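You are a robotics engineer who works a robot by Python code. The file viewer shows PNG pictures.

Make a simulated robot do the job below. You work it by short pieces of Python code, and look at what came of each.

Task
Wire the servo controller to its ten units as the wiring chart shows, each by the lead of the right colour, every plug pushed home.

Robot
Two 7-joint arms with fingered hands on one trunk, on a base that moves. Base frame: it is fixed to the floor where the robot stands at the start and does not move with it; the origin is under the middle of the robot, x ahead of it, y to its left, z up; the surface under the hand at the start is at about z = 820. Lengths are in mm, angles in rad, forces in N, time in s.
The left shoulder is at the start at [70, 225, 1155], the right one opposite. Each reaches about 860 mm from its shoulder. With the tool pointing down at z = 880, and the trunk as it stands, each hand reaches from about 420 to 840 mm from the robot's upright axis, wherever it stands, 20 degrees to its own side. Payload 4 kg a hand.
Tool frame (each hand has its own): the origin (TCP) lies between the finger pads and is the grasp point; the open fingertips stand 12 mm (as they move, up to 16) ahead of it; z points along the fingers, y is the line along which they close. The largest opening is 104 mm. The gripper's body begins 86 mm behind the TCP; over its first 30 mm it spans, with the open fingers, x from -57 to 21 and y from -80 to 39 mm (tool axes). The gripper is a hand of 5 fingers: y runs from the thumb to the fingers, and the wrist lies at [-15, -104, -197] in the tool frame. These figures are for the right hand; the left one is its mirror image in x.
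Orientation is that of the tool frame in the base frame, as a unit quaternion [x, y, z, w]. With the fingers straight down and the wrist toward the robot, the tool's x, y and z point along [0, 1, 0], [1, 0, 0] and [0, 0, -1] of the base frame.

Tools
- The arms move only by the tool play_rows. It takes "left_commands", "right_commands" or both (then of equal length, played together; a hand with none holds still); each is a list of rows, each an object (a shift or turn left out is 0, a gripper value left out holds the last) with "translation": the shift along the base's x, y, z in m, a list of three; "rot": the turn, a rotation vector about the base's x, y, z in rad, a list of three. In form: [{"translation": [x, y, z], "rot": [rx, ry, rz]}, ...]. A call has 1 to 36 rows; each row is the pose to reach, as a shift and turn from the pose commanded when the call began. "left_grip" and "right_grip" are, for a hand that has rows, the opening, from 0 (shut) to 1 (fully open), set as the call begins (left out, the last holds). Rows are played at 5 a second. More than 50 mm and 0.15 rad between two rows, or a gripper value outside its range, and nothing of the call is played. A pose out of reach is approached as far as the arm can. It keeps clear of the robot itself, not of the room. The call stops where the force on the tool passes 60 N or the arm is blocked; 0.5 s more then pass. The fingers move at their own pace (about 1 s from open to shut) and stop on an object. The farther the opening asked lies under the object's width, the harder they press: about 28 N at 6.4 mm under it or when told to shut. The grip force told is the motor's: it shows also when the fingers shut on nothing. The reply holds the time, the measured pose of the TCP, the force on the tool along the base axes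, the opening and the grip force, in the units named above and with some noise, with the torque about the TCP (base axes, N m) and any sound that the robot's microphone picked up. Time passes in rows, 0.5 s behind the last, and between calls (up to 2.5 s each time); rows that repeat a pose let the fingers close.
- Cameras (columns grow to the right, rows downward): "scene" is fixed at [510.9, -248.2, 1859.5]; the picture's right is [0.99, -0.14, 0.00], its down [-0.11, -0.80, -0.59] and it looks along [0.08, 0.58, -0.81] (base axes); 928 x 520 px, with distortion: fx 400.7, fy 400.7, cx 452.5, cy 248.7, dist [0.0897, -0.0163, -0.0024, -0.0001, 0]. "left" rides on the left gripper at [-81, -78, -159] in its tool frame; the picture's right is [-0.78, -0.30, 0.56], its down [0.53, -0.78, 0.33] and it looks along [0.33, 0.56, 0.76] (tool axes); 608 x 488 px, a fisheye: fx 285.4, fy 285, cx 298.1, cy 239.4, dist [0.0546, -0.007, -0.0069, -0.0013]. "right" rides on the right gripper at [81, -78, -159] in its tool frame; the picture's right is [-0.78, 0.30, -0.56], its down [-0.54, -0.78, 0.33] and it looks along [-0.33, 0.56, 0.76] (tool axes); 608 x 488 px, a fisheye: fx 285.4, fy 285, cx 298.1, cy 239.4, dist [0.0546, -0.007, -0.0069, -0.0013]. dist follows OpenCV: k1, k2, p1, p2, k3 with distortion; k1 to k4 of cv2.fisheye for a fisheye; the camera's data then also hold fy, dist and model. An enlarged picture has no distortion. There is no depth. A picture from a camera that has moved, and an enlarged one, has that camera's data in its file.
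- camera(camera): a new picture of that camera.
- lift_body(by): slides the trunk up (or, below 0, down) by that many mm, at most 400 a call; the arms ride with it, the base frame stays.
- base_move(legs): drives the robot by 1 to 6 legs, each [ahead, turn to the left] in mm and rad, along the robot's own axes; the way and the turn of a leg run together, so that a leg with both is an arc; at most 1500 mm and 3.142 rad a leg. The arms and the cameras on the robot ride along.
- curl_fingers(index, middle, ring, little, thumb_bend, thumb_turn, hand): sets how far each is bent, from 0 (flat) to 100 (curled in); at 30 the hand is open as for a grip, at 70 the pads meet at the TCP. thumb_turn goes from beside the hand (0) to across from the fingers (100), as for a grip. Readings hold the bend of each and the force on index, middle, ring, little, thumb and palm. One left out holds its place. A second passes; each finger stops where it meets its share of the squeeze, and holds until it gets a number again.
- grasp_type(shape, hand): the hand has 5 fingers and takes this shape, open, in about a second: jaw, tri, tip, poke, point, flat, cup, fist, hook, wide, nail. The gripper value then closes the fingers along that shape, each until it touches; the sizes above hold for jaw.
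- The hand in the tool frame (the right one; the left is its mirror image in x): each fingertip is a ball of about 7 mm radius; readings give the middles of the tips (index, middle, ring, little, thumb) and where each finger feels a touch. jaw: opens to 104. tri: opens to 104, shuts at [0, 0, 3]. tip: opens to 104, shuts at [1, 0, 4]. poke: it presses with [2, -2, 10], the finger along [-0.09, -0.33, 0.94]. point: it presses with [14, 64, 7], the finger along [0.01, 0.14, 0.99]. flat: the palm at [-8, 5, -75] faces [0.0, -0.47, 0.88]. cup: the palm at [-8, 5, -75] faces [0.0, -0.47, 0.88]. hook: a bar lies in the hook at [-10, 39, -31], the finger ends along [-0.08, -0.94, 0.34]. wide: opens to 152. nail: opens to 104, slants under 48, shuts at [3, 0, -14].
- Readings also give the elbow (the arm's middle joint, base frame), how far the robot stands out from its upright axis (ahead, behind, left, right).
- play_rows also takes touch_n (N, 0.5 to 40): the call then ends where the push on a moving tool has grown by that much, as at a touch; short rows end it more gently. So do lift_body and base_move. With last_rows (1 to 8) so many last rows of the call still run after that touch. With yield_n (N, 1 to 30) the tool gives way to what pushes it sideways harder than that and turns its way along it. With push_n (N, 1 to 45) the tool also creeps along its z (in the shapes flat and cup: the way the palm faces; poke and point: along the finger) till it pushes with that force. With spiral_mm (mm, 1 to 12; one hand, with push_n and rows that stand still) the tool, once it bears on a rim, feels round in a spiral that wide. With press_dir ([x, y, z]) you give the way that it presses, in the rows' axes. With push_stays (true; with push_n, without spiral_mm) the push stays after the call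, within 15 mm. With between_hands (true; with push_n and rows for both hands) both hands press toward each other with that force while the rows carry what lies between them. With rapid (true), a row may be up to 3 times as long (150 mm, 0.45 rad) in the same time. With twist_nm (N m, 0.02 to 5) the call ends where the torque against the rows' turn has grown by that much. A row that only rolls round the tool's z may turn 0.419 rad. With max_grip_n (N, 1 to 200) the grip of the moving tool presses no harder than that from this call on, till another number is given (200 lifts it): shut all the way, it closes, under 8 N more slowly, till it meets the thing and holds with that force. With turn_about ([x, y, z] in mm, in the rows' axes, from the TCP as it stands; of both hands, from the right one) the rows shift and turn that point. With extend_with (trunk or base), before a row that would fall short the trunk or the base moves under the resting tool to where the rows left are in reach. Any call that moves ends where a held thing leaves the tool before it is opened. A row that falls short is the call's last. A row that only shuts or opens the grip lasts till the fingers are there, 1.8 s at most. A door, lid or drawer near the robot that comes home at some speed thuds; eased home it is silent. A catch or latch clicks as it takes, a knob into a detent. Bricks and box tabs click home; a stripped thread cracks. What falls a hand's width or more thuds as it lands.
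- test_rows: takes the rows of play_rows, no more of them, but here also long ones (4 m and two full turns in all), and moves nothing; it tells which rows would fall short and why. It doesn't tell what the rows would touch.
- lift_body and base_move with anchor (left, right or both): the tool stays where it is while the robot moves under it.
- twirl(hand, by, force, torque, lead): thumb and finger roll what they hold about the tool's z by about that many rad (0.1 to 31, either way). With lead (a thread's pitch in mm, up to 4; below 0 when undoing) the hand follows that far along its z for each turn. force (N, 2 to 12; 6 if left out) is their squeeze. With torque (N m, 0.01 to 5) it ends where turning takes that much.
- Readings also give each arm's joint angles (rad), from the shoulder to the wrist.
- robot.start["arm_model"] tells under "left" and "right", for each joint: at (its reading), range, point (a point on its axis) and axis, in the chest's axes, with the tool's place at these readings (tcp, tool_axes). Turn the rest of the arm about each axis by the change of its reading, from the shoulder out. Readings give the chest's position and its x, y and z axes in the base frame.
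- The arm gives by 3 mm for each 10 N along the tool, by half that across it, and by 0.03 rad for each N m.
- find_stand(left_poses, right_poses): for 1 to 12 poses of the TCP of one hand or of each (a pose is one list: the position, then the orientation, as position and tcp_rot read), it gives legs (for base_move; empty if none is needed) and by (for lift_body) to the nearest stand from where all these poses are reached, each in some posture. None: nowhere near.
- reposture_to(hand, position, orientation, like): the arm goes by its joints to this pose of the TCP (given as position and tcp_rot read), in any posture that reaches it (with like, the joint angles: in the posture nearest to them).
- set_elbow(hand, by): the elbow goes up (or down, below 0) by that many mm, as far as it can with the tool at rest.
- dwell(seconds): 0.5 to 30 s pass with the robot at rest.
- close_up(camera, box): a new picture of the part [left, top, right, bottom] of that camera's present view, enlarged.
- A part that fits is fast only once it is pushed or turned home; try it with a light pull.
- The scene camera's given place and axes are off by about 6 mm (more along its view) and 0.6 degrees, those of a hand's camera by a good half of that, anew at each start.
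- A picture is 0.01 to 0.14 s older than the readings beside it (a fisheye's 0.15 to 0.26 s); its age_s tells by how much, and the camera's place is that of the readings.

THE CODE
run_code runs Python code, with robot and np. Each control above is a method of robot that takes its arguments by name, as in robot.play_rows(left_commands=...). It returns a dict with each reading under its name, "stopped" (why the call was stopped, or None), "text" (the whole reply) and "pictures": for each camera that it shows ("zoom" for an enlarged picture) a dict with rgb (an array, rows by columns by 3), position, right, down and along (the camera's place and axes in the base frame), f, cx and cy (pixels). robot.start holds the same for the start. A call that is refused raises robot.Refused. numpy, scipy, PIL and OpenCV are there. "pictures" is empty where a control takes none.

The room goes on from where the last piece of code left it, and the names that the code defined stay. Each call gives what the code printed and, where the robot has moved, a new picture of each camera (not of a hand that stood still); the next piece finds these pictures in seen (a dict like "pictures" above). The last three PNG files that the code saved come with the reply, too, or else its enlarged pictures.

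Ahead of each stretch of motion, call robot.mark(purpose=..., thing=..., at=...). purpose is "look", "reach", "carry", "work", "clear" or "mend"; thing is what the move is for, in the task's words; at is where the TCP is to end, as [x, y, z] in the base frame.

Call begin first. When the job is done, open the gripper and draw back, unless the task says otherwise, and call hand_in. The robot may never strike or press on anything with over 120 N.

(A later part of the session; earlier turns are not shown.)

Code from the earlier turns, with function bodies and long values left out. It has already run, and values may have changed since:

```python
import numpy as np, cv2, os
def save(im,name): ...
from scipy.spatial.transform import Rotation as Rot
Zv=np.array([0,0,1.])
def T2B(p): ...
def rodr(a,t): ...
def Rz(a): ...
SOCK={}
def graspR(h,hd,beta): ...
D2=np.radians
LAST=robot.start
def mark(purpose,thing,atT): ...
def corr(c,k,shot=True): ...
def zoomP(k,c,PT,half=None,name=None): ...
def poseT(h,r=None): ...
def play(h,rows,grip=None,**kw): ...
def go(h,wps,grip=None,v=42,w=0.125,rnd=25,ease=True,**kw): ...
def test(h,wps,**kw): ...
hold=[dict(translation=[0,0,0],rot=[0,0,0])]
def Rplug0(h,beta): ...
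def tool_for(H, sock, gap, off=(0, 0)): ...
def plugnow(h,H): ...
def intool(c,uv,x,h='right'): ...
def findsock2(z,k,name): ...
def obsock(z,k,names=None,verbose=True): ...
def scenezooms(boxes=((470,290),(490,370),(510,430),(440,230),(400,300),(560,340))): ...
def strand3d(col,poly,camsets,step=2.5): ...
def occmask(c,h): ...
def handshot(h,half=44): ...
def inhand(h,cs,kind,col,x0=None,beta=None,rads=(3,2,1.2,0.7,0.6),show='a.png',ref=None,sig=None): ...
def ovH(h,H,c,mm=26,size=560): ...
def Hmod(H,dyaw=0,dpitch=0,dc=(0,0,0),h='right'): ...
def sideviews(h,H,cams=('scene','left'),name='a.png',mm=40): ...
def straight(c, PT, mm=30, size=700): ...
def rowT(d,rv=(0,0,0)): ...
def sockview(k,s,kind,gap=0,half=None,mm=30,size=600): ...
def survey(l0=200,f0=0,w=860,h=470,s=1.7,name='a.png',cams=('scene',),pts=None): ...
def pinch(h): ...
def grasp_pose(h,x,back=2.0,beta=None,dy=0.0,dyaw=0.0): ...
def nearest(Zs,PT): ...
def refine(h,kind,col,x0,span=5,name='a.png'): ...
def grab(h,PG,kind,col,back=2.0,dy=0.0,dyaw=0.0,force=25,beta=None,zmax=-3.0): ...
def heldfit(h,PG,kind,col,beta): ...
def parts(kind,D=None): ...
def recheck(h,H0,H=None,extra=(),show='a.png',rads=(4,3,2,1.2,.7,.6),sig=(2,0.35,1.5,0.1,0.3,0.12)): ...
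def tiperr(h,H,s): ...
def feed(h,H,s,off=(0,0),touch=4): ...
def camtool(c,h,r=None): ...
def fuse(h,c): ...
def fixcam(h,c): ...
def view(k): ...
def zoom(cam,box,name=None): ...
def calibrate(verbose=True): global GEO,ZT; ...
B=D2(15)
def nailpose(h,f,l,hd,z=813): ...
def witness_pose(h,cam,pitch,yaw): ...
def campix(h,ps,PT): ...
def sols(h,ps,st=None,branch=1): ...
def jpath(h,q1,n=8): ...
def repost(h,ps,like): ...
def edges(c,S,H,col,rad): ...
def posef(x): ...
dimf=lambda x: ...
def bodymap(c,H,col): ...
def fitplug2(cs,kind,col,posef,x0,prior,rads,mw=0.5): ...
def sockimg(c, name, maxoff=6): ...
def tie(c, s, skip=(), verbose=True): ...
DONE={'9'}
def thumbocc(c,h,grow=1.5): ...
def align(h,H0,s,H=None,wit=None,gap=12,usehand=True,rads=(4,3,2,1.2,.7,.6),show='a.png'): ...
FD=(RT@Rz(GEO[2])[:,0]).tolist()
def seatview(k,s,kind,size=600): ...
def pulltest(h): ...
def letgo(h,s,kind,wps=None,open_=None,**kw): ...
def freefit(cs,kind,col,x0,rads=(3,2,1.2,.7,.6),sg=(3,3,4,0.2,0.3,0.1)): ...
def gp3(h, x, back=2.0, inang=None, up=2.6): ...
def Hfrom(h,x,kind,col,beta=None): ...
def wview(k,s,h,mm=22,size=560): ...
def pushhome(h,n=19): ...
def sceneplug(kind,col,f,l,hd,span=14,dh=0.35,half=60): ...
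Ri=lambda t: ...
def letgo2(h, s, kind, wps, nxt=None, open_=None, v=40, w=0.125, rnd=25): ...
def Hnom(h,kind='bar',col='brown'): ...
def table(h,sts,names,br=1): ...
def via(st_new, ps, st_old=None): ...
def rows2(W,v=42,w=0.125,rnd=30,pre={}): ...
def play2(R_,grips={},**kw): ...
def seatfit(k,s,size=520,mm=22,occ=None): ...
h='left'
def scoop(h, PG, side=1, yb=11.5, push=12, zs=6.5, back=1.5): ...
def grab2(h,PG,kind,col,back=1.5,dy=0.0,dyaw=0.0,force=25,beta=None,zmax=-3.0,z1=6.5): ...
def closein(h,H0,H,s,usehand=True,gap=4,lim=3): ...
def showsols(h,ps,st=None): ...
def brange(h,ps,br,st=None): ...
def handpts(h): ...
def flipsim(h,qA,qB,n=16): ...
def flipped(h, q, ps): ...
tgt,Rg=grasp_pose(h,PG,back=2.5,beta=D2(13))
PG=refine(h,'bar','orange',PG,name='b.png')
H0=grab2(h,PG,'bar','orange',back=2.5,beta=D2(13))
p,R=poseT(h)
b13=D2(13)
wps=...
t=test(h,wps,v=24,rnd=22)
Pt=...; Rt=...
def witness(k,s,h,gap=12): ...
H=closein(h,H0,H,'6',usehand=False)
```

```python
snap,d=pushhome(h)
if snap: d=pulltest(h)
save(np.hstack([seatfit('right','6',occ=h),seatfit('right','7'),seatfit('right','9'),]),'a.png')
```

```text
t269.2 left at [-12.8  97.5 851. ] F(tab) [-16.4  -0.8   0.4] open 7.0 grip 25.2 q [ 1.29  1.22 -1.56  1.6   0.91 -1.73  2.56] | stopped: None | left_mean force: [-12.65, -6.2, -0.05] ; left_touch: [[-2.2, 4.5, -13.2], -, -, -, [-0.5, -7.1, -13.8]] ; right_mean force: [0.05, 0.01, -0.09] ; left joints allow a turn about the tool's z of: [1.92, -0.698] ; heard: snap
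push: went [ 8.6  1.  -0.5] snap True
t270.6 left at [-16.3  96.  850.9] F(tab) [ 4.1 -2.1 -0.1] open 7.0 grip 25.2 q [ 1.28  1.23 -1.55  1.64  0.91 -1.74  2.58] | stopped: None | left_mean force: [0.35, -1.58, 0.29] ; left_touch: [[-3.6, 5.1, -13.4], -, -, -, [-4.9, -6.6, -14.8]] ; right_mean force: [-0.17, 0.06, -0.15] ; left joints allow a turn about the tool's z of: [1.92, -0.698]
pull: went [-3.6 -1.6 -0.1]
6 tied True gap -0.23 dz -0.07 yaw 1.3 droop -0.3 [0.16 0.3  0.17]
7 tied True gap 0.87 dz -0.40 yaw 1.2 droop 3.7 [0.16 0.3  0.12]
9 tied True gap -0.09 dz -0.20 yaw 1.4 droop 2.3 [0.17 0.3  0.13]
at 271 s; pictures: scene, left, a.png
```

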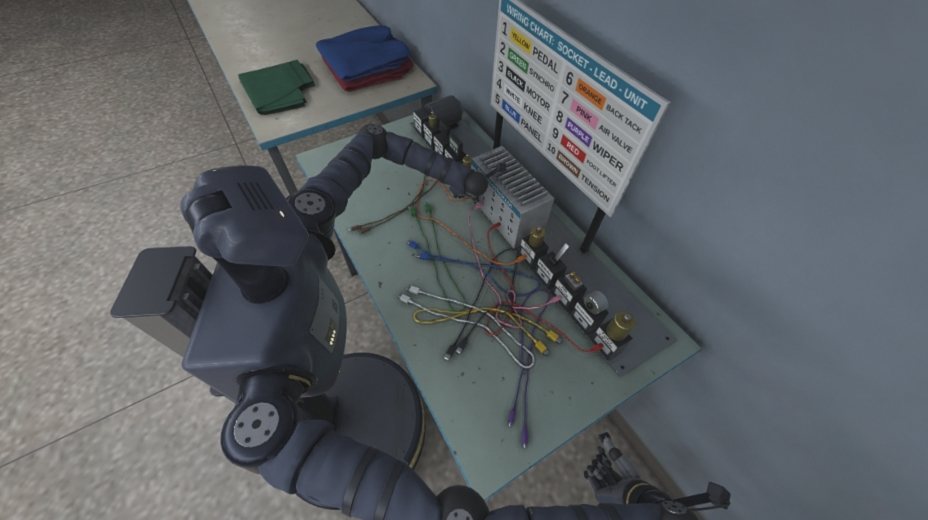

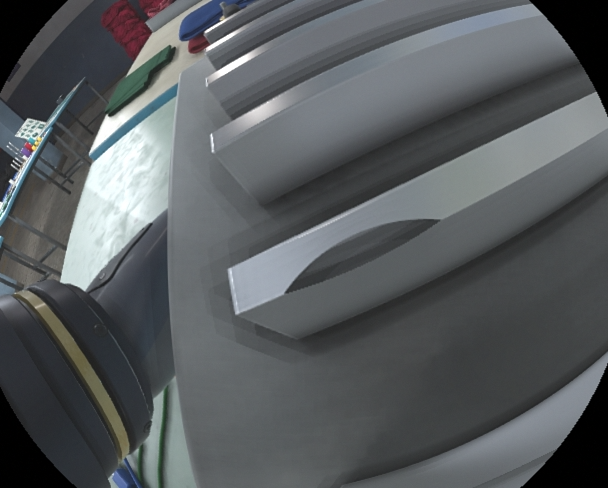

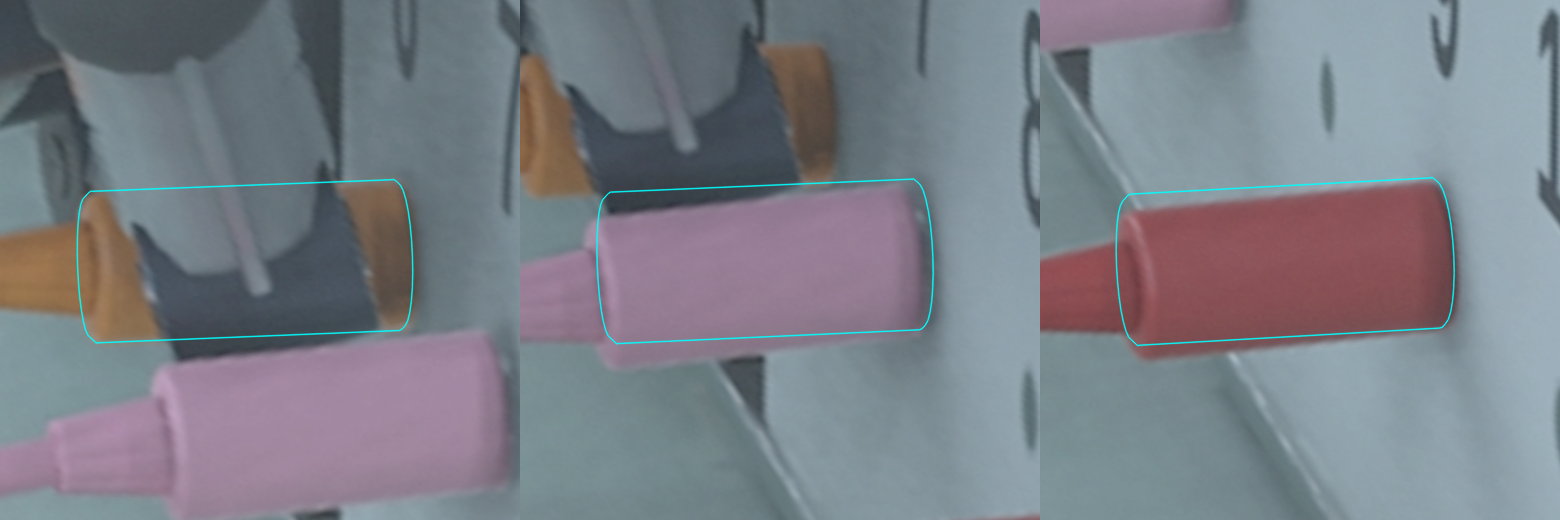

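```python
p,R=poseT(h); P7,R7=tool_for(H,'7',-8); P7=P7+[0,0,-0.7]; print(p,P7)
mark('clear','plug in socket 6',p+[-2,0,22])
rows=[rowT([0.5,0,0])]*2+[rowT(d) for d in ([0,0,4],[-1,0,13],[-2,-4,22])]
r=play(h,rows,grip=19/104); DONE.add('6')
mark('work','pink plug in socket 7, pressed fully home',P7)
r=go(h,[(P7+[-2,22,27],R7),(P7+[-1,0,22],R7),(P7+[0,0,9],R7)],v=12,rnd=8)
tp=np.array(LAST['left_fingertips']); ym=(tp[0][1]+tp[4][1])/2; P7[1]=SOCK['7'][1]-(R7@[0,ym,-14])[1]; print(P7)
r=go(h,[(P7+[0,0,6],R7),(P7,R7)],v=3,rnd=2,ease=False,touch_n=3)
if r['stopped'] is None:
    r=play(h,hold*3,grip=0.0)
    r=play(h,[rowT([1,0,0])]+[rowT([2,0,0])]*6,push_n=17,press_dir=FD)
save(seatfit('right','7',occ=h),'a.png')
```

```text
[-16.344  95.977 850.9  ] [-15.411  46.306 849.832]
t273.5 left at [-19.2  93.  871.9] F(tab) [ 0.9 -0.6 -0.2] open 18.9 grip 0.0 q [ 1.31  1.24 -1.52  1.67  0.92 -1.79  2.57] | stopped: None | left joints allow a turn about the tool's z of: [1.92, -0.698]
t275.2 left at [-15.5  44.6 859.1] F(tab) [-1.  -0.1 -0.8] open 18.9 grip 0.1 q [ 1.28  1.12 -1.51  1.63  0.92 -1.84  2.64] | stopped: None | left joints allow a turn about the tool's z of: [2.094, -0.524]
[-15.411  45.532 849.832]
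t276.5 left at [-15.2  47.9 850. ] F(tab) [-0.9  0.2  0.1] open 18.9 grip 0.1 q [ 1.26  1.12 -1.51  1.62  0.91 -1.82  2.64] | stopped: None | left joints allow a turn about the tool's z of: [2.094, -0.524]
t278.4 left at [-15.  47. 851.] F(tab) [ 1.7 -1.7  1.8] open 6.3 grip 25.3 q [ 1.26  1.12 -1.51  1.62  0.91 -1.82  2.64] | stopped: None | left_mean force: [0.24, -0.34, 0.34] ; left_touch: [[-0.8, 4.2, -11.1], -, -, -, [-2.0, -7.9, -12.1]] ; right_mean force: [0.01, -0.06, 0.05] ; left joints allow a turn about the tool's z of: [2.094, -0.524]
t280.0 left at [-12.3  47.  850.9] F(tab) [-16.1  -1.1   1.2] open 5.9 grip 24.9 q [ 1.26  1.1  -1.51  1.59  0.91 -1.81  2.62] | stopped: None | left_mean force: [-12.38, -6.49, 0.88] ; left_touch: [[-2.3, 4.1, -10.9], -, -, -, [-1.0, -7.2, -12.2]] ; right_mean force: [0.06, -0.12, -0.09] ; left joints allow a turn about the tool's z of: [2.094, -0.698]
7 tied True gap -0.18 dz -0.09 yaw 0.7 droop 1.3 [0.19 0.3  0.22]
at 280 s; pictures: scene, left, a.png
```

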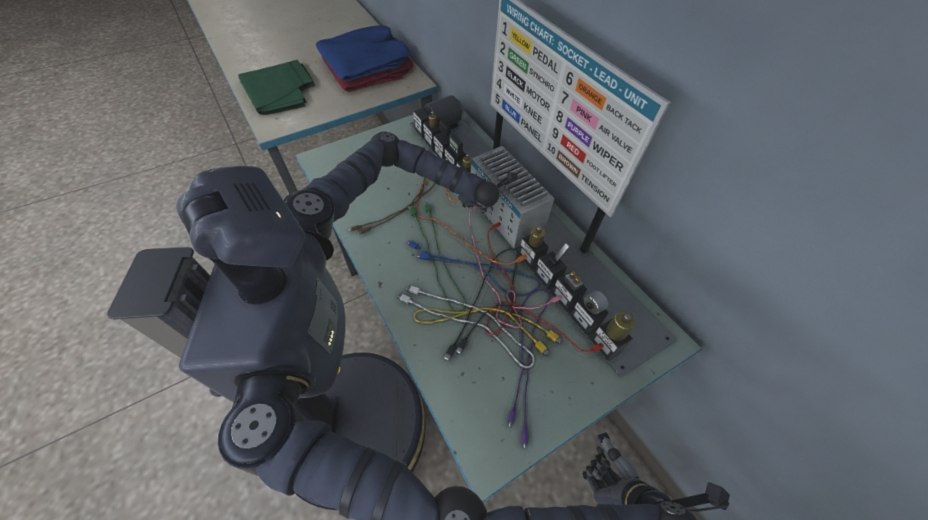

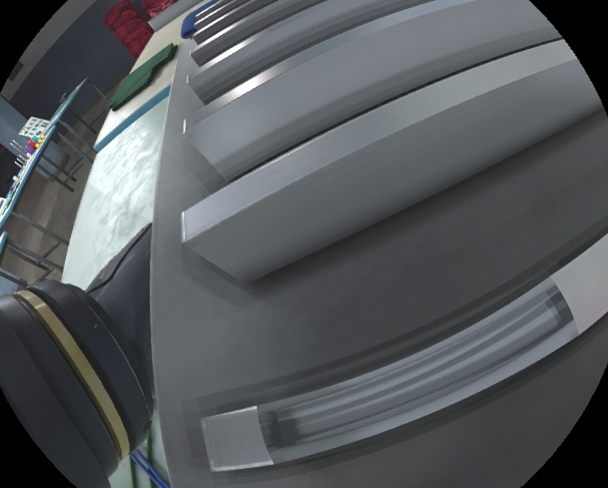

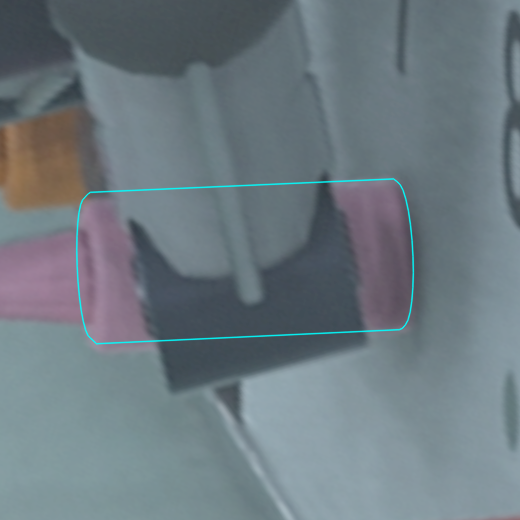

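```python
p,R=poseT(h); mark('clear','plug in socket 7',p+[-30,0,45])
r=play(h,[rowT([-2,0,0]),rowT([-3,0,0]),rowT([-3,0,0]),rowT([-3,0,4]),rowT([-4,0,13]),rowT([-7,0,25]),rowT([-17,0,38]),rowT([-33,0,46])],grip=20/104)
PB1,im1=sceneplug('bar','brown',-400,198,D2(-182),span=8); PB2,im2=sceneplug('bar','brown',-373,173,D2(-180),span=8)
save(np.hstack([im1,im2]),'a.png')
PG=PB2; tgt,Rg=grasp_pose(h,PG,back=3.5)
wps=[(np.array([-130,90,930.]),graspR(h,D2(-40),B)),(np.array([-280,170,920.]),graspR(h,D2(-130),B)),(tgt+[8,0,60],graspR(h,PG[3]+0.08,B)),(tgt+[0,0,16],Rg)]
t=test(h,wps,rnd=35,w=0.14)
```

```text
t282.0 left at [-39.3  46.2 897.9] F(tab) [ 0.5 -0.5 -0.1] open 20.7 grip 0.1 q [ 1.31  1.18 -1.45  1.76  0.95 -1.94  2.65] | stopped: None | left joints allow a turn about the tool's z of: [2.094, -0.349]
brown score 0.97 [-399.9  197.2  824.9] hd -186.1 pitch -0.2 roll 0.0
brown score 0.98 [-377.8  171.7  824.9] hd -179.7 pitch 0.0 roll 0.0
25 rows: every row is in reach
left fingertips at the last pose, as now bent (base frame): [[349.0, 593.0, 842.0], [359.0, 620.0, 872.0], [375.0, 630.0, 875.0], [385.0, 636.0, 878.0], [336.0, 627.0, 843.0]]
at 282 s; pictures: scene, left, a.png
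```

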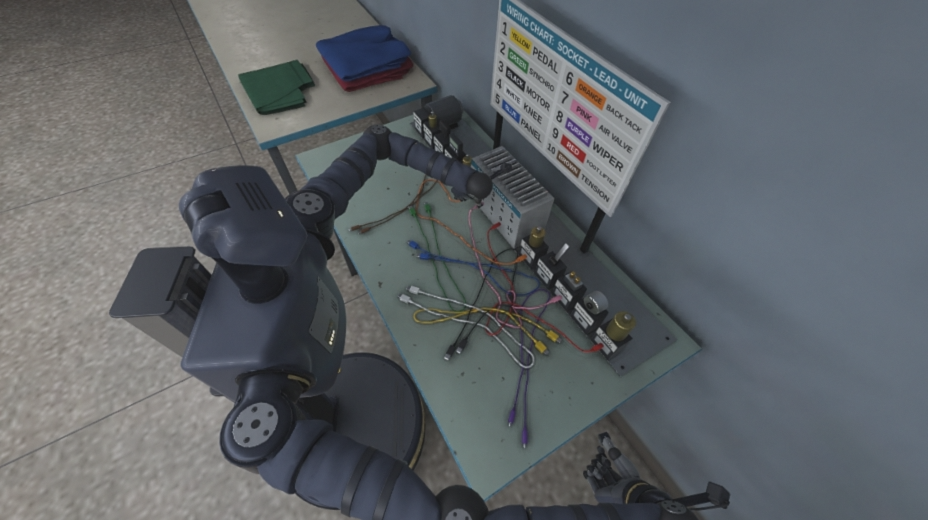

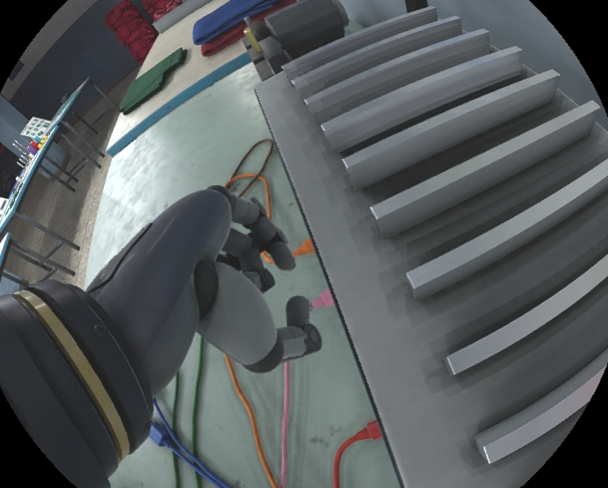

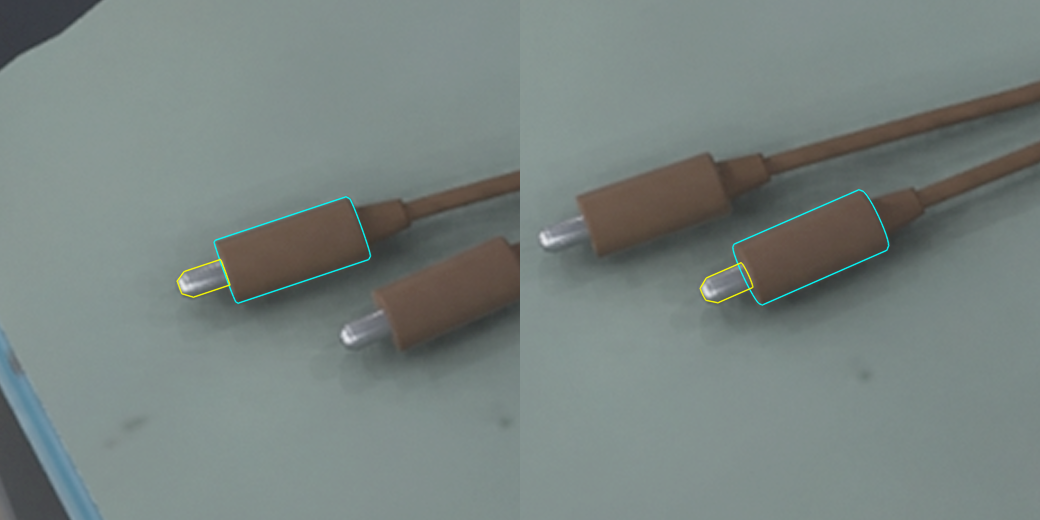

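```python
def gpose(h,PG,back=2.5,beta=None,dy=0.0,dyaw=0.0,roll=0.0,dz=0.0):
    # roll>0 raises the thumb side
    tgt,Rg=grasp_pose(h,PG,back,beta,dy,dyaw); piv=tgt+Rg@pinch(h); ax=np.cross(Rg[:,1],Zv); Q=rodr(ax/np.linalg.norm(ax),-roll); R2=Q@Rg
    assert roll==0 or R2[2,1]*roll<0
    return piv-R2@pinch(h)+[0,0,dz+abs(roll)*15],R2
def grab3(h,PG,kind,col,back=2.5,dy=0.0,dyaw=0.0,force=25,beta=None,zmax=3.0,roll=0.0,z1=6.5):
    beta=B if beta is None else beta
    tp=np.array(LAST[h+'_fingertips']); ym=(tp[0][1]+tp[4][1])/2
    tgt,Rg=gpose(h,PG,back,beta,dy+ym,dyaw,roll); z1=min(z1,poseT(h)[0][2]-tgt[2]-1)
    r=go(h,[(tgt+[0,0,z1],Rg),(tgt+[0,0,-4],Rg)],v=2.5,w=0.04,rnd=2,ease=False,touch_n=3)
    p,R=poseT(h); print('height over plan %.1f'%(p[2]-tgt[2]))
    if p[2]>tgt[2]+zmax: print('stopped too high'); c=handshot(h,60); save(c['rgb'],'a.png'); return None
    r=play(h,hold*4,grip=0.0,max_grip_n=force,push_n=2.5); print(r[h+'_fingertips'][0],r[h+'_fingertips'][4],r[h+'_finger forces'])
    return heldfit(h,PG,kind,col,beta)
tgt,Rg=gpose(h,PG,back=6.5,roll=D2(7)); print(tgt)
wps=[(np.array([-130,90,930.]),graspR(h,D2(-40),B)),(np.array([-280,170,920.]),graspR(h,D2(-130),B)),(tgt+[8,0,60],Rz(0.08)@Rg),(tgt+[0,0,15],Rg)]
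mark('reach','brown lead, first plug',tgt)
r=go(h,wps,rnd=35,w=0.135,grip=21/104)
PG=refine(h,'bar','brown',PG)
```

```text
[-371.097  173.539  814.987]
t287.6 left at [-370.2  174.4  828.8] F(tab) [ 0.6 -0.1 -0.3] open 20.8 grip 0.1 q [ 1.41  2.23 -1.94  2.07  2.02 -1.2  -1.4 ] | stopped: None | left joints allow a turn about the tool's z of: [2.443, -1.396]
brown score 0.99 [-381.7  174.4  824.2] hd -179.5 pitch -0.2 roll 0.0
in tool [-9.7  1.6  7. ]
at 288 s; pictures: scene, left, a.png
```

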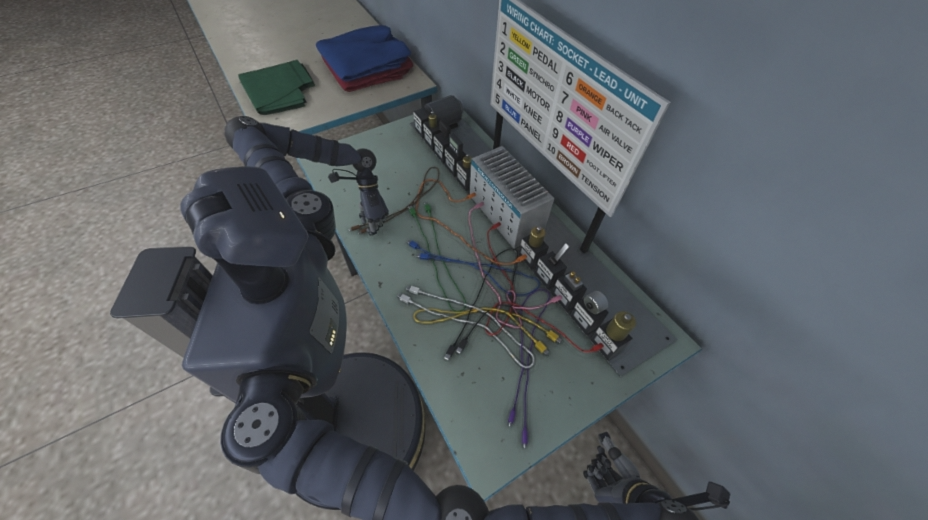

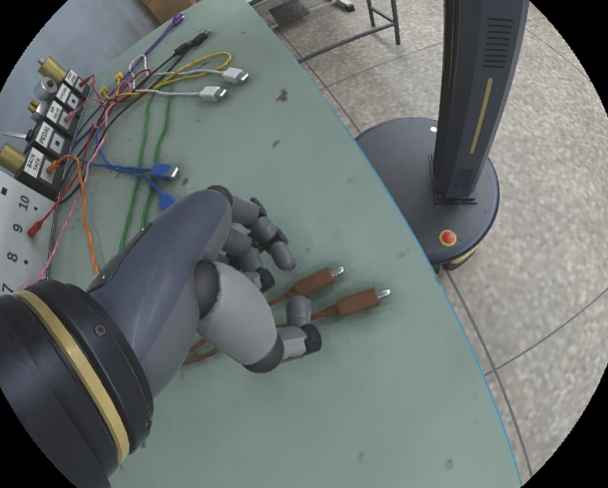

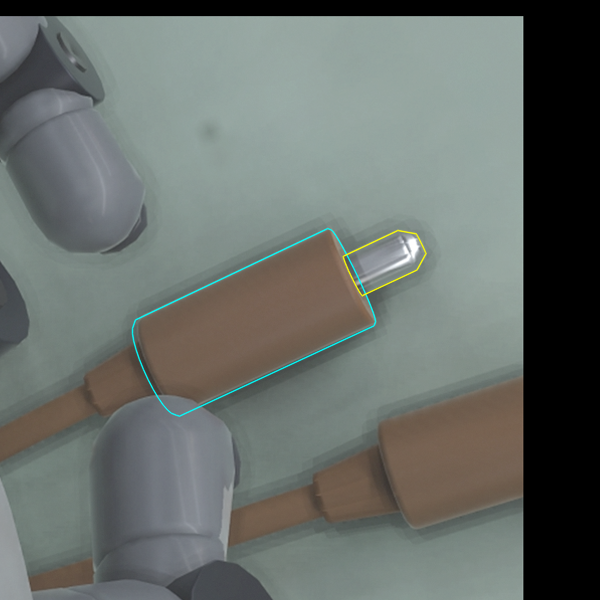

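```python
H0=grab3(h,PG,'bar','brown',back=6,roll=D2(7),dyaw=D2(-2))
```

```text
t289.8 left at [-373.7  174.   815.3] F(tab) [-0.6  0.4  2.4] open 21.5 grip 0.0 q [ 1.41  2.22 -1.99  2.06  2.01 -1.18 -1.44] | stopped: stopped in row 8 (left hand): the force on the tool changed by as much as was asked; the commanded pose now lies on the row's line, as far along as the tool got | left_touch: [[2.7, 20.9, -7.7], -, -, -, -] ; left joints allow a turn about the tool's z of: [2.443, -1.396] ; stopped in row 8 (left hand): the force on the tool changed by as much as was asked; the commanded pose now lies on the row's line, as far along as the tool got
height over plan 0.3
t292.3 left at [-375.1  175.   815. ] F(tab) [-0.2  0.2  3.3] open 4.3 grip 21.1 q [ 1.41  2.22 -1.99  2.06  2.01 -1.18 -1.44] | stopped: None | left_mean force: [0.0, 0.36, 3.16] ; left_touch: [[-8.3, 4.1, -11.0], -, -, -, [-4.2, -8.5, -9.9]] ; right_mean force: [0.16, 0.18, 0.13] ; left joints allow a turn about the tool's z of: [2.443, -1.396]
[-8.8, 8.0, -13.0] [-1.7, -13.3, -15.3] [15.1, 0.1, 0.1, 0.0, 15.1, 0.0]
brown score 0.77 [-380.9  177.   824.7] hd -187.5 pitch -0.7 roll 0.0
in hand: centre [-7.88 -2.07 -7.53] pinch in plug [-4.2 -0.3  5.8] yaw pitch roll [-5.8  0.6  7. ] sd [0.18 0.21 0.38] [0.5 0.9 0.1]
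at 293 s; pictures: scene, left, a.png
```

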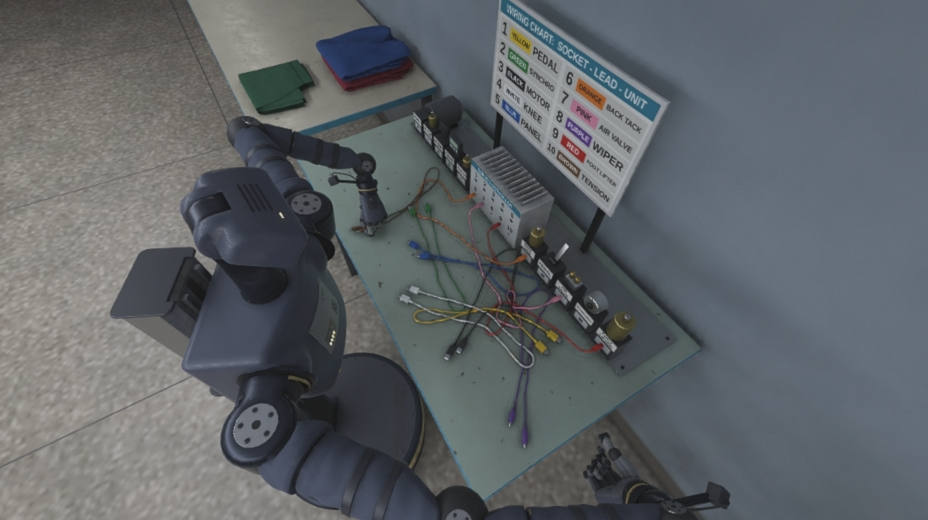

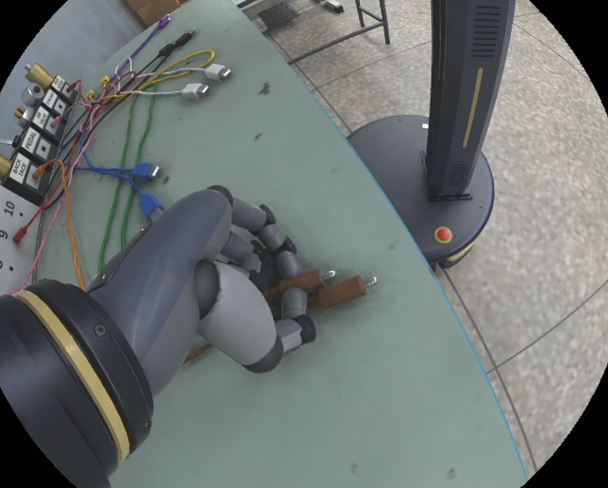

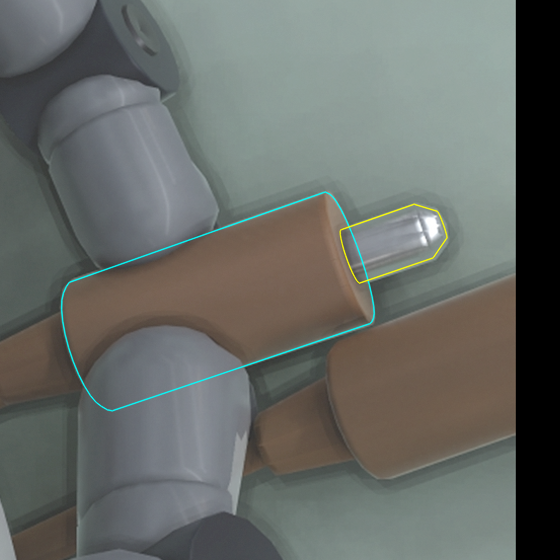

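```python
p,R=poseT(h)
mark('carry','brown lead, first plug to socket 10',tool_for(H0,'10',-9)[0])
Rn=graspR(h,D2(-170),B)
r=go(h,[(p+[0,-1,7],R),(p+[18,-42,7],Rn)],v=10,rnd=4,w=0.06); print(r['left_fingertips'][0],r['left_fingertips'][4],r['left_finger forces'])
H=recheck(h,H0,sig=(2,1.0,1.5,0.1,0.3,0.12))
```

```text
t294.6 left at [-356.6  133.   820. ] F(tab) [ 0.5  0.4 -0.9] open 4.3 grip 25.4 q [ 1.47  2.23 -2.04  2.08  2.13 -1.07 -1.35] | stopped: None | left_touch: [[-1.3, 4.5, -10.0], -, -, -, [-2.2, -7.8, -11.6]] ; left joints allow a turn about the tool's z of: [2.618, -0.873]
[-3.6, 8.0, -13.2] [-1.8, -11.9, -16.0] [24.5, 0.0, 0.0, 0.0, 23.1, 0.0]
in hand: centre [-7.29 -1.5  -7.36] pinch in plug [-6.3  0.   5.9] yaw pitch roll [-2.1 -0.1  7. ] sd [0.21 0.25 0.45] [0.7 1.2 0.1]
at 295 s; pictures: scene, left, a.png
```

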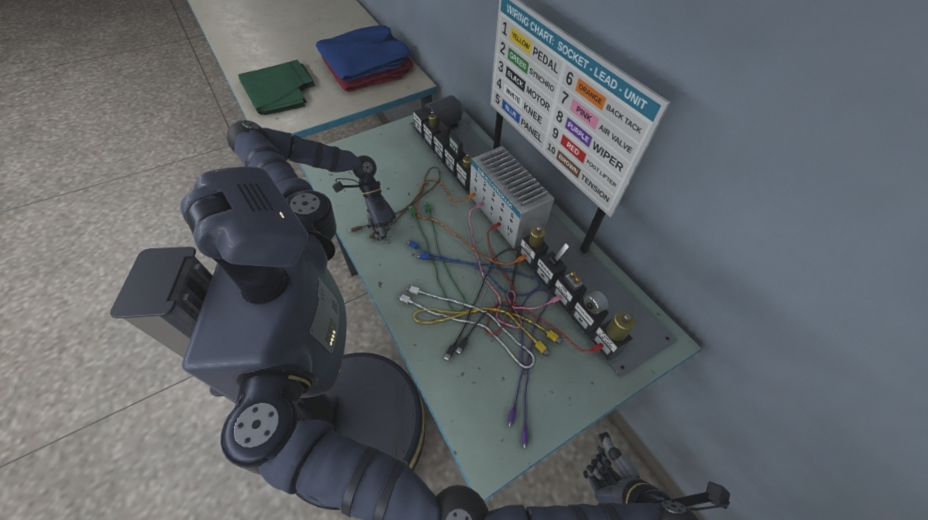

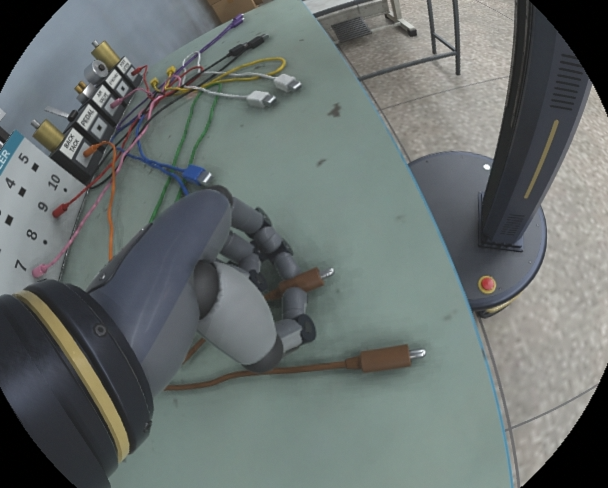

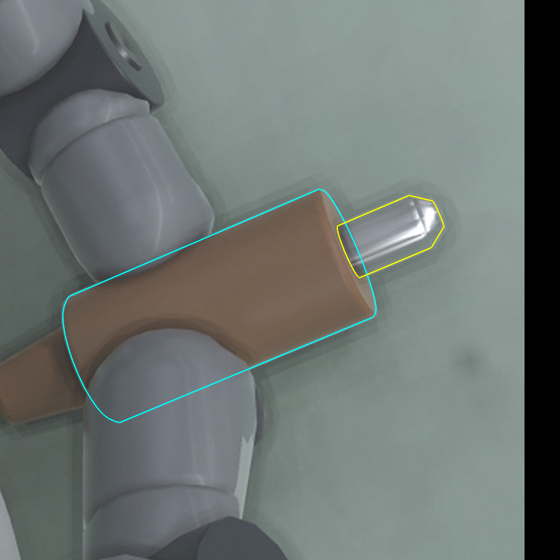

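```python
H0=inhand(h,[handshot(h)],'bar','brown',H['x']*[1,1,0,1,1,0]+[0,0,-9.6,0,0,0],sig=[3,1.5,0.3,0.2,0.05,0.03],rads=(2,1.2,.7,.6),show=None)
Pt,Rt=tool_for(H0,'10',38)
G=lambda f,l,z,hd,b=None:(np.array([f,l,z],float),graspR(h,D2(hd),B if b is None else b))
wps=[G(-345,120,865,-160),G(-290,70,935,-130),G(-215,10,955,-108),G(-150,-70,935,-85),G(-112,-160,890,-55),G(-85,-128,862,-10),(Pt,Rt)]
t=test(h,wps+[tool_for(H0,'10',-14)],v=28,rnd=25)
if 'every row is in reach' in t['text']:
    r=go(h,wps,v=28,rnd=25)
    H=recheck(h,H0,show='b.png',sig=(2,0.6,1.5,0.1,0.3,0.12))
    SV=survey(l0=460,f0=20,w=760,h=470,s=1.2)
```

```text
in hand: centre [-8.08 -2.54 -9.29] pinch in plug [-6.6  0.4  3.7] yaw pitch roll [-1.7  0.2 -0. ] sd [0.13 0.16 0.29] [0.6 1.1 0.1]
29 rows: every row is in reach
left fingertips at the last pose, as now bent (base frame): [[775.0, 497.0, 866.0], [758.0, 478.0, 907.0], [742.0, 469.0, 909.0], [731.0, 462.0, 911.0], [781.0, 478.0, 868.0]]
t300.4 left at [ -66.5 -104.5  851.3] F(tab) [-0.1  0.5  0.1] open 4.2 grip 24.2 q [ 1.31  0.79 -1.56  1.66  1.01 -2.02  2.99] | stopped: None | left_touch: [[-1.6, 3.6, -9.6], -, -, -, [-2.7, -8.6, -11.7]] ; left joints allow a turn about the tool's z of: [2.618, 0.0]
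in hand: centre [-7.36 -1.84 -7.71] pinch in plug [-6.3 -0.3  5.4] yaw pitch roll [-2.  0. -0.] sd [0.21 0.25 0.44] [0.7 1.3 0.1]
at 300 s; pictures: scene, left, b.png, a.png
```

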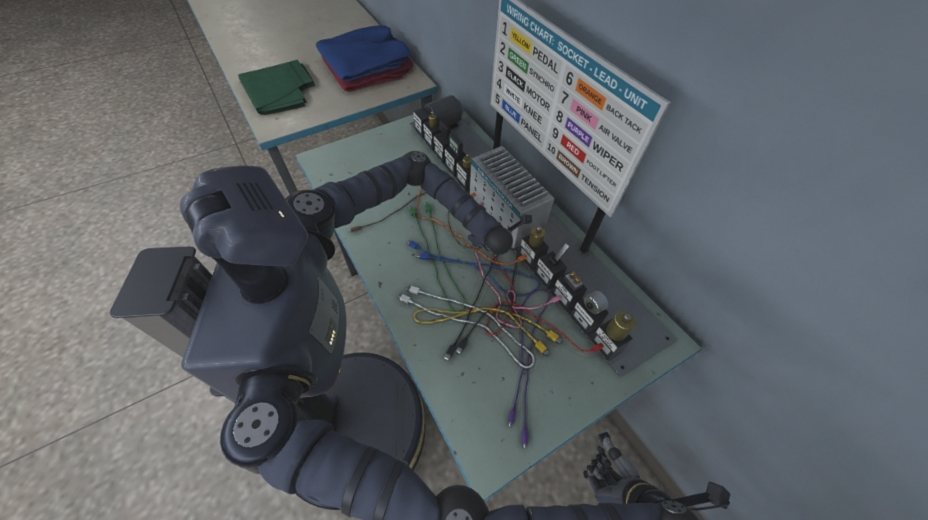

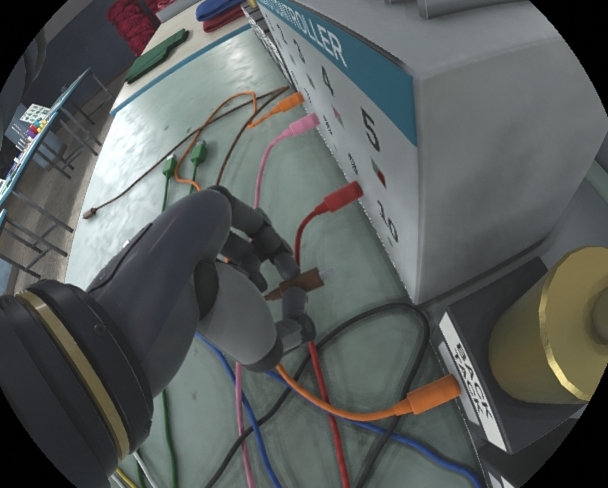

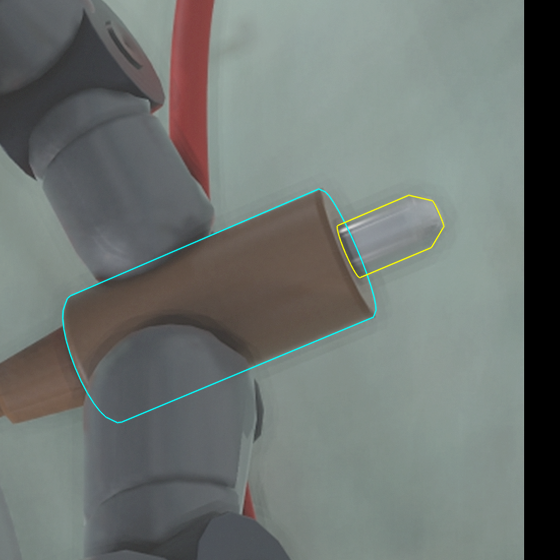

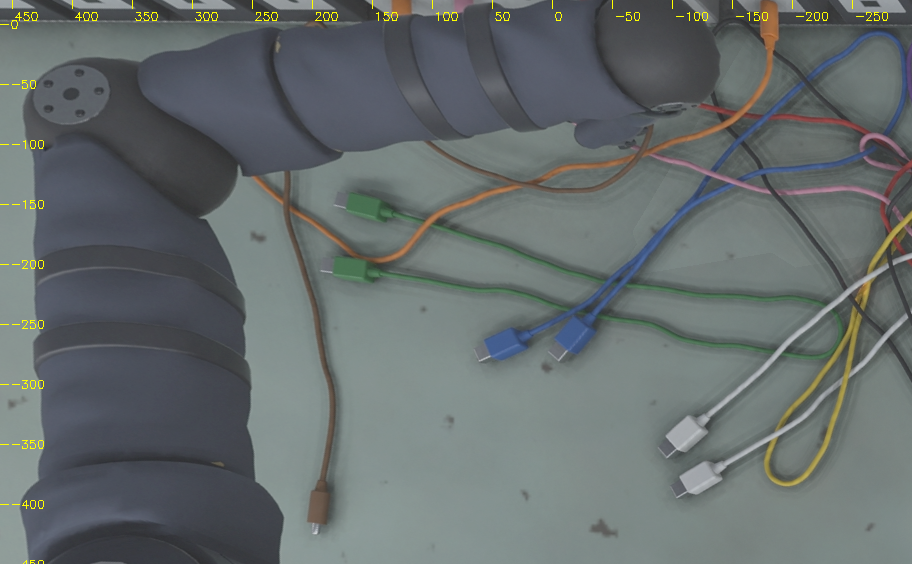

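```python
H0=H
Pt,Rt=tool_for(H,'10',12); r=go(h,[(Pt,Rt)],v=12,w=0.05)
H=align(h,H0,'10',H,gap=12,usehand=False)
p,R=poseT(h); print('rot err deg',np.degrees(Rot.from_matrix(R@Rt.T).as_rotvec()).round(1))
```

```text
t301.7 left at [ -38.4 -102.6  853.4] F(tab) [ 0.2  0.1 -0.7] open 4.2 grip 25.0 q [ 1.32  0.77 -1.56  1.56  0.99 -1.98  2.9 ] | stopped: None | left_touch: [[-2.3, 4.3, -10.9], -, -, -, [-1.8, -8.5, -11.4]] ; left joints allow a turn about the tool's z of: [2.618, -0.175]
tie right ['8 1.2', '5 1.2', '10 1.1'] spread [0.2 0.2 0.1]
in hand [-6.5 -1.8 -7.6] ypr [-1.8  0.7  0. ] delta [-1.7  0.1 -0.6] sd [1.  0.8 0.1] [0.6 0.9 0.6]
tip depth -14.4 left -0.1 up -0.0 | yaw -0.0 pitch -0.6 roll 0.0
rot err deg [ 0.  -0.  -0.2]
at 302 s; pictures: scene, left, a.png
```

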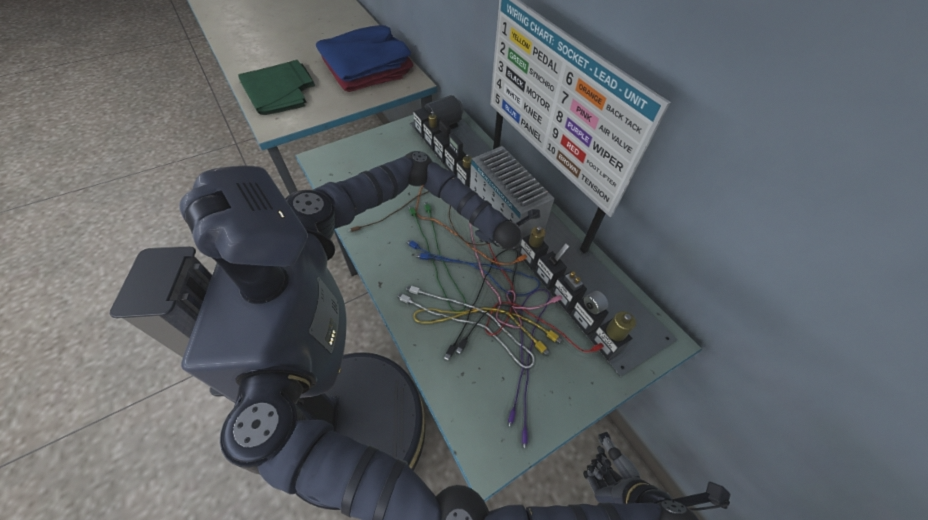

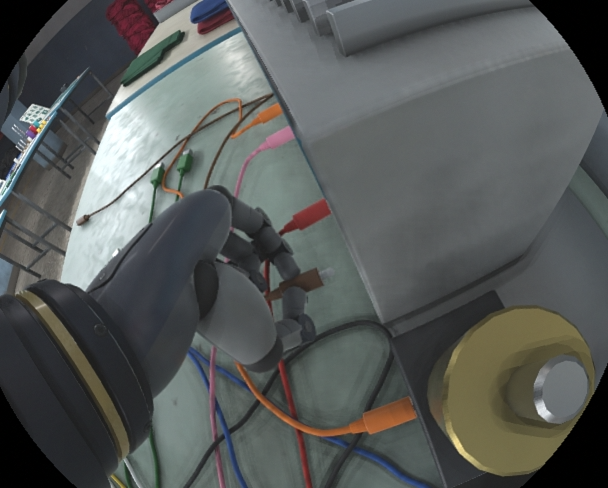

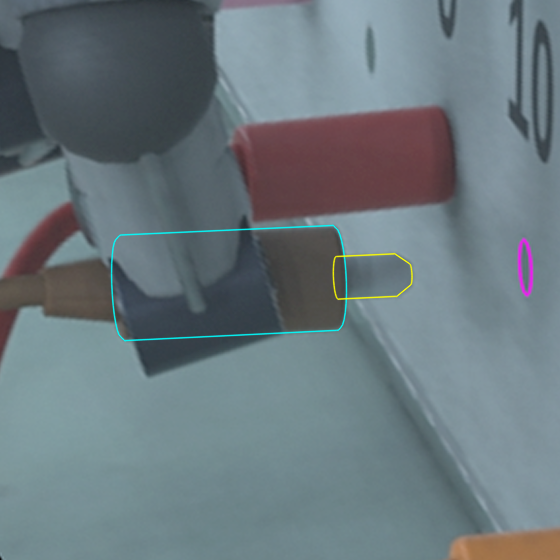

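```python
H=closein(h,H0,H,'10',usehand=False)
```

```text
t302.8 left at [ -27.9 -101.5  853.1] F(tab) [ 0.1 -0.4 -1.1] open 4.2 grip 25.1 q [ 1.33  0.76 -1.55  1.52  0.98 -1.96  2.88] | stopped: None | left_touch: [[-2.0, 4.2, -9.7], -, -, -, [-1.4, -7.4, -12.1]] ; left joints allow a turn about the tool's z of: [2.618, -0.175]
tie right ['8 1.3', '5 1.3', '10 1.0'] spread [0.1 0.3 0.1]
in hand [-5.8 -1.8 -8. ] ypr [-1.8  0.6  0. ] delta [-1.6  0.4  0.3] sd [1.1 0.8 0.1] [0.6 0.9 0.6]
tip depth -3.3 left 1.2 up -0.3 | yaw 0.5 pitch -0.1 roll -0.3
t304.4 left at [ -25.4 -102.9  853.8] F(tab) [ 0.1  0.6 -0.3] open 4.3 grip 25.2 q [ 1.33  0.75 -1.56  1.5   0.96 -1.96  2.87] | stopped: stopped in row 6 (left hand): the force on the tool changed by as much as was asked; the commanded pose now lies on the row's line, as far along as the tool got | left_touch: [[-2.1, 4.0, -10.0], -, -, -, [-2.6, -7.4, -12.1]] ; left joints allow a turn about the tool's z of: [2.618, -0.175] ; stopped in row 6 (left hand): the force on the tool changed by as much as was asked; the commanded pose now lies on the row's line, as far along as the tool got
tip depth -1.5 left 0.1 up 0.8 | yaw -0.0 pitch 0.2 roll 0.2
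at 304 s; pictures: scene, left, a.png, b.png
```

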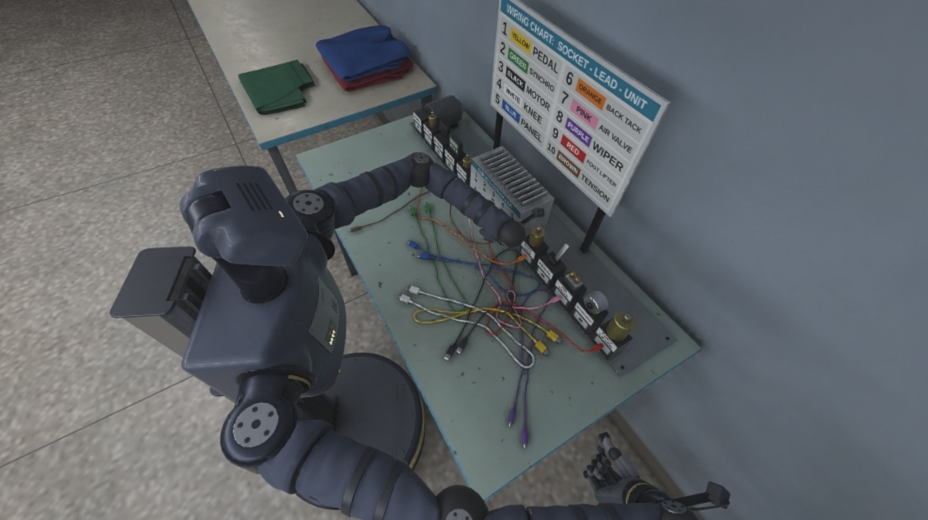

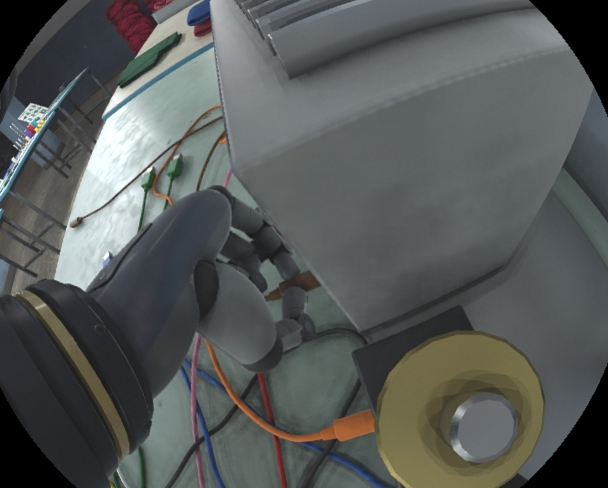

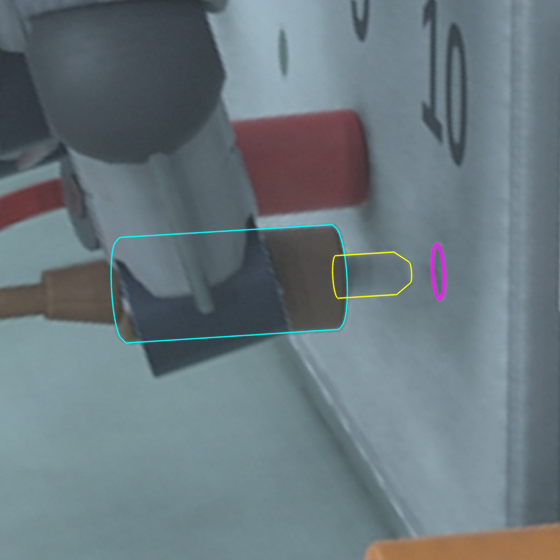

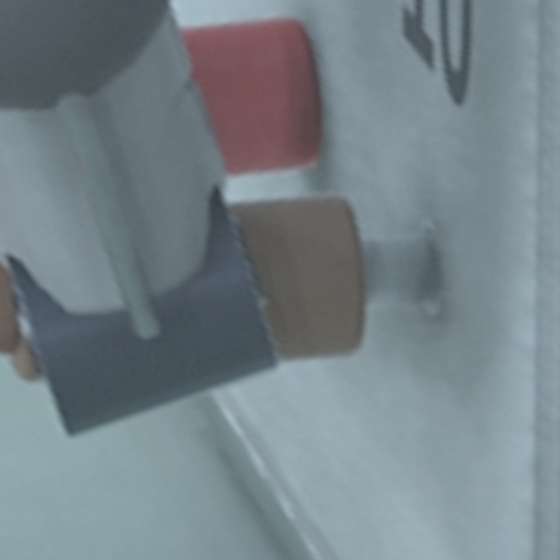

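```python
snap,d=pushhome(h)
if snap: d=pulltest(h)
save(np.hstack([seatfit('right','10',occ=h),seatfit('right','BACK'),seatfit('right','AIR'),]),'a.png')
```

```text
t306.9 left at [ -14.  -102.7  853.9] F(tab) [-17.    2.8  -1. ] open 4.2 grip 25.1 q [ 1.33  0.73 -1.56  1.44  0.96 -1.94  2.83] | stopped: None | left_mean force: [-12.97, -3.03, 0.02] ; left_touch: [[-1.9, 5.1, -10.0], -, -, -, [0.6, -7.0, -11.9]] ; right_mean force: [0.16, 0.03, 0.08] ; left joints allow a turn about the tool's z of: [2.443, -0.349] ; heard: snap
push: went [11.4  0.2  0.1] snap True
t308.3 left at [ -17.4 -103.7  852.3] F(tab) [ 5.2 -0.7  0.6] open 3.8 grip 24.8 q [ 1.32  0.74 -1.55  1.48  0.96 -1.95  2.85] | stopped: None | left_mean force: [-0.44, 1.27, -0.45] ; left_touch: [[-3.3, 3.9, -10.1], -, -, -, [-2.0, -8.1, -11.0]] ; right_mean force: [-0.01, 0.17, -0.18] ; left joints allow a turn about the tool's z of: [2.618, -0.175]
pull: went [-3.5 -1.1 -1.6]
10 tied True gap 0.17 dz -0.00 yaw -0.0 droop 0.1 [0.32 0.3  0.5 ]
BACK tied True gap 0.78 dz 0.17 yaw 0.3 droop 1.5 [0.18 0.29 0.15]
AIR tied True gap 0.35 dz 0.30 yaw -0.4 droop -0.6 [0.19 0.29 0.18]
at 308 s; pictures: scene, left, a.png
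```

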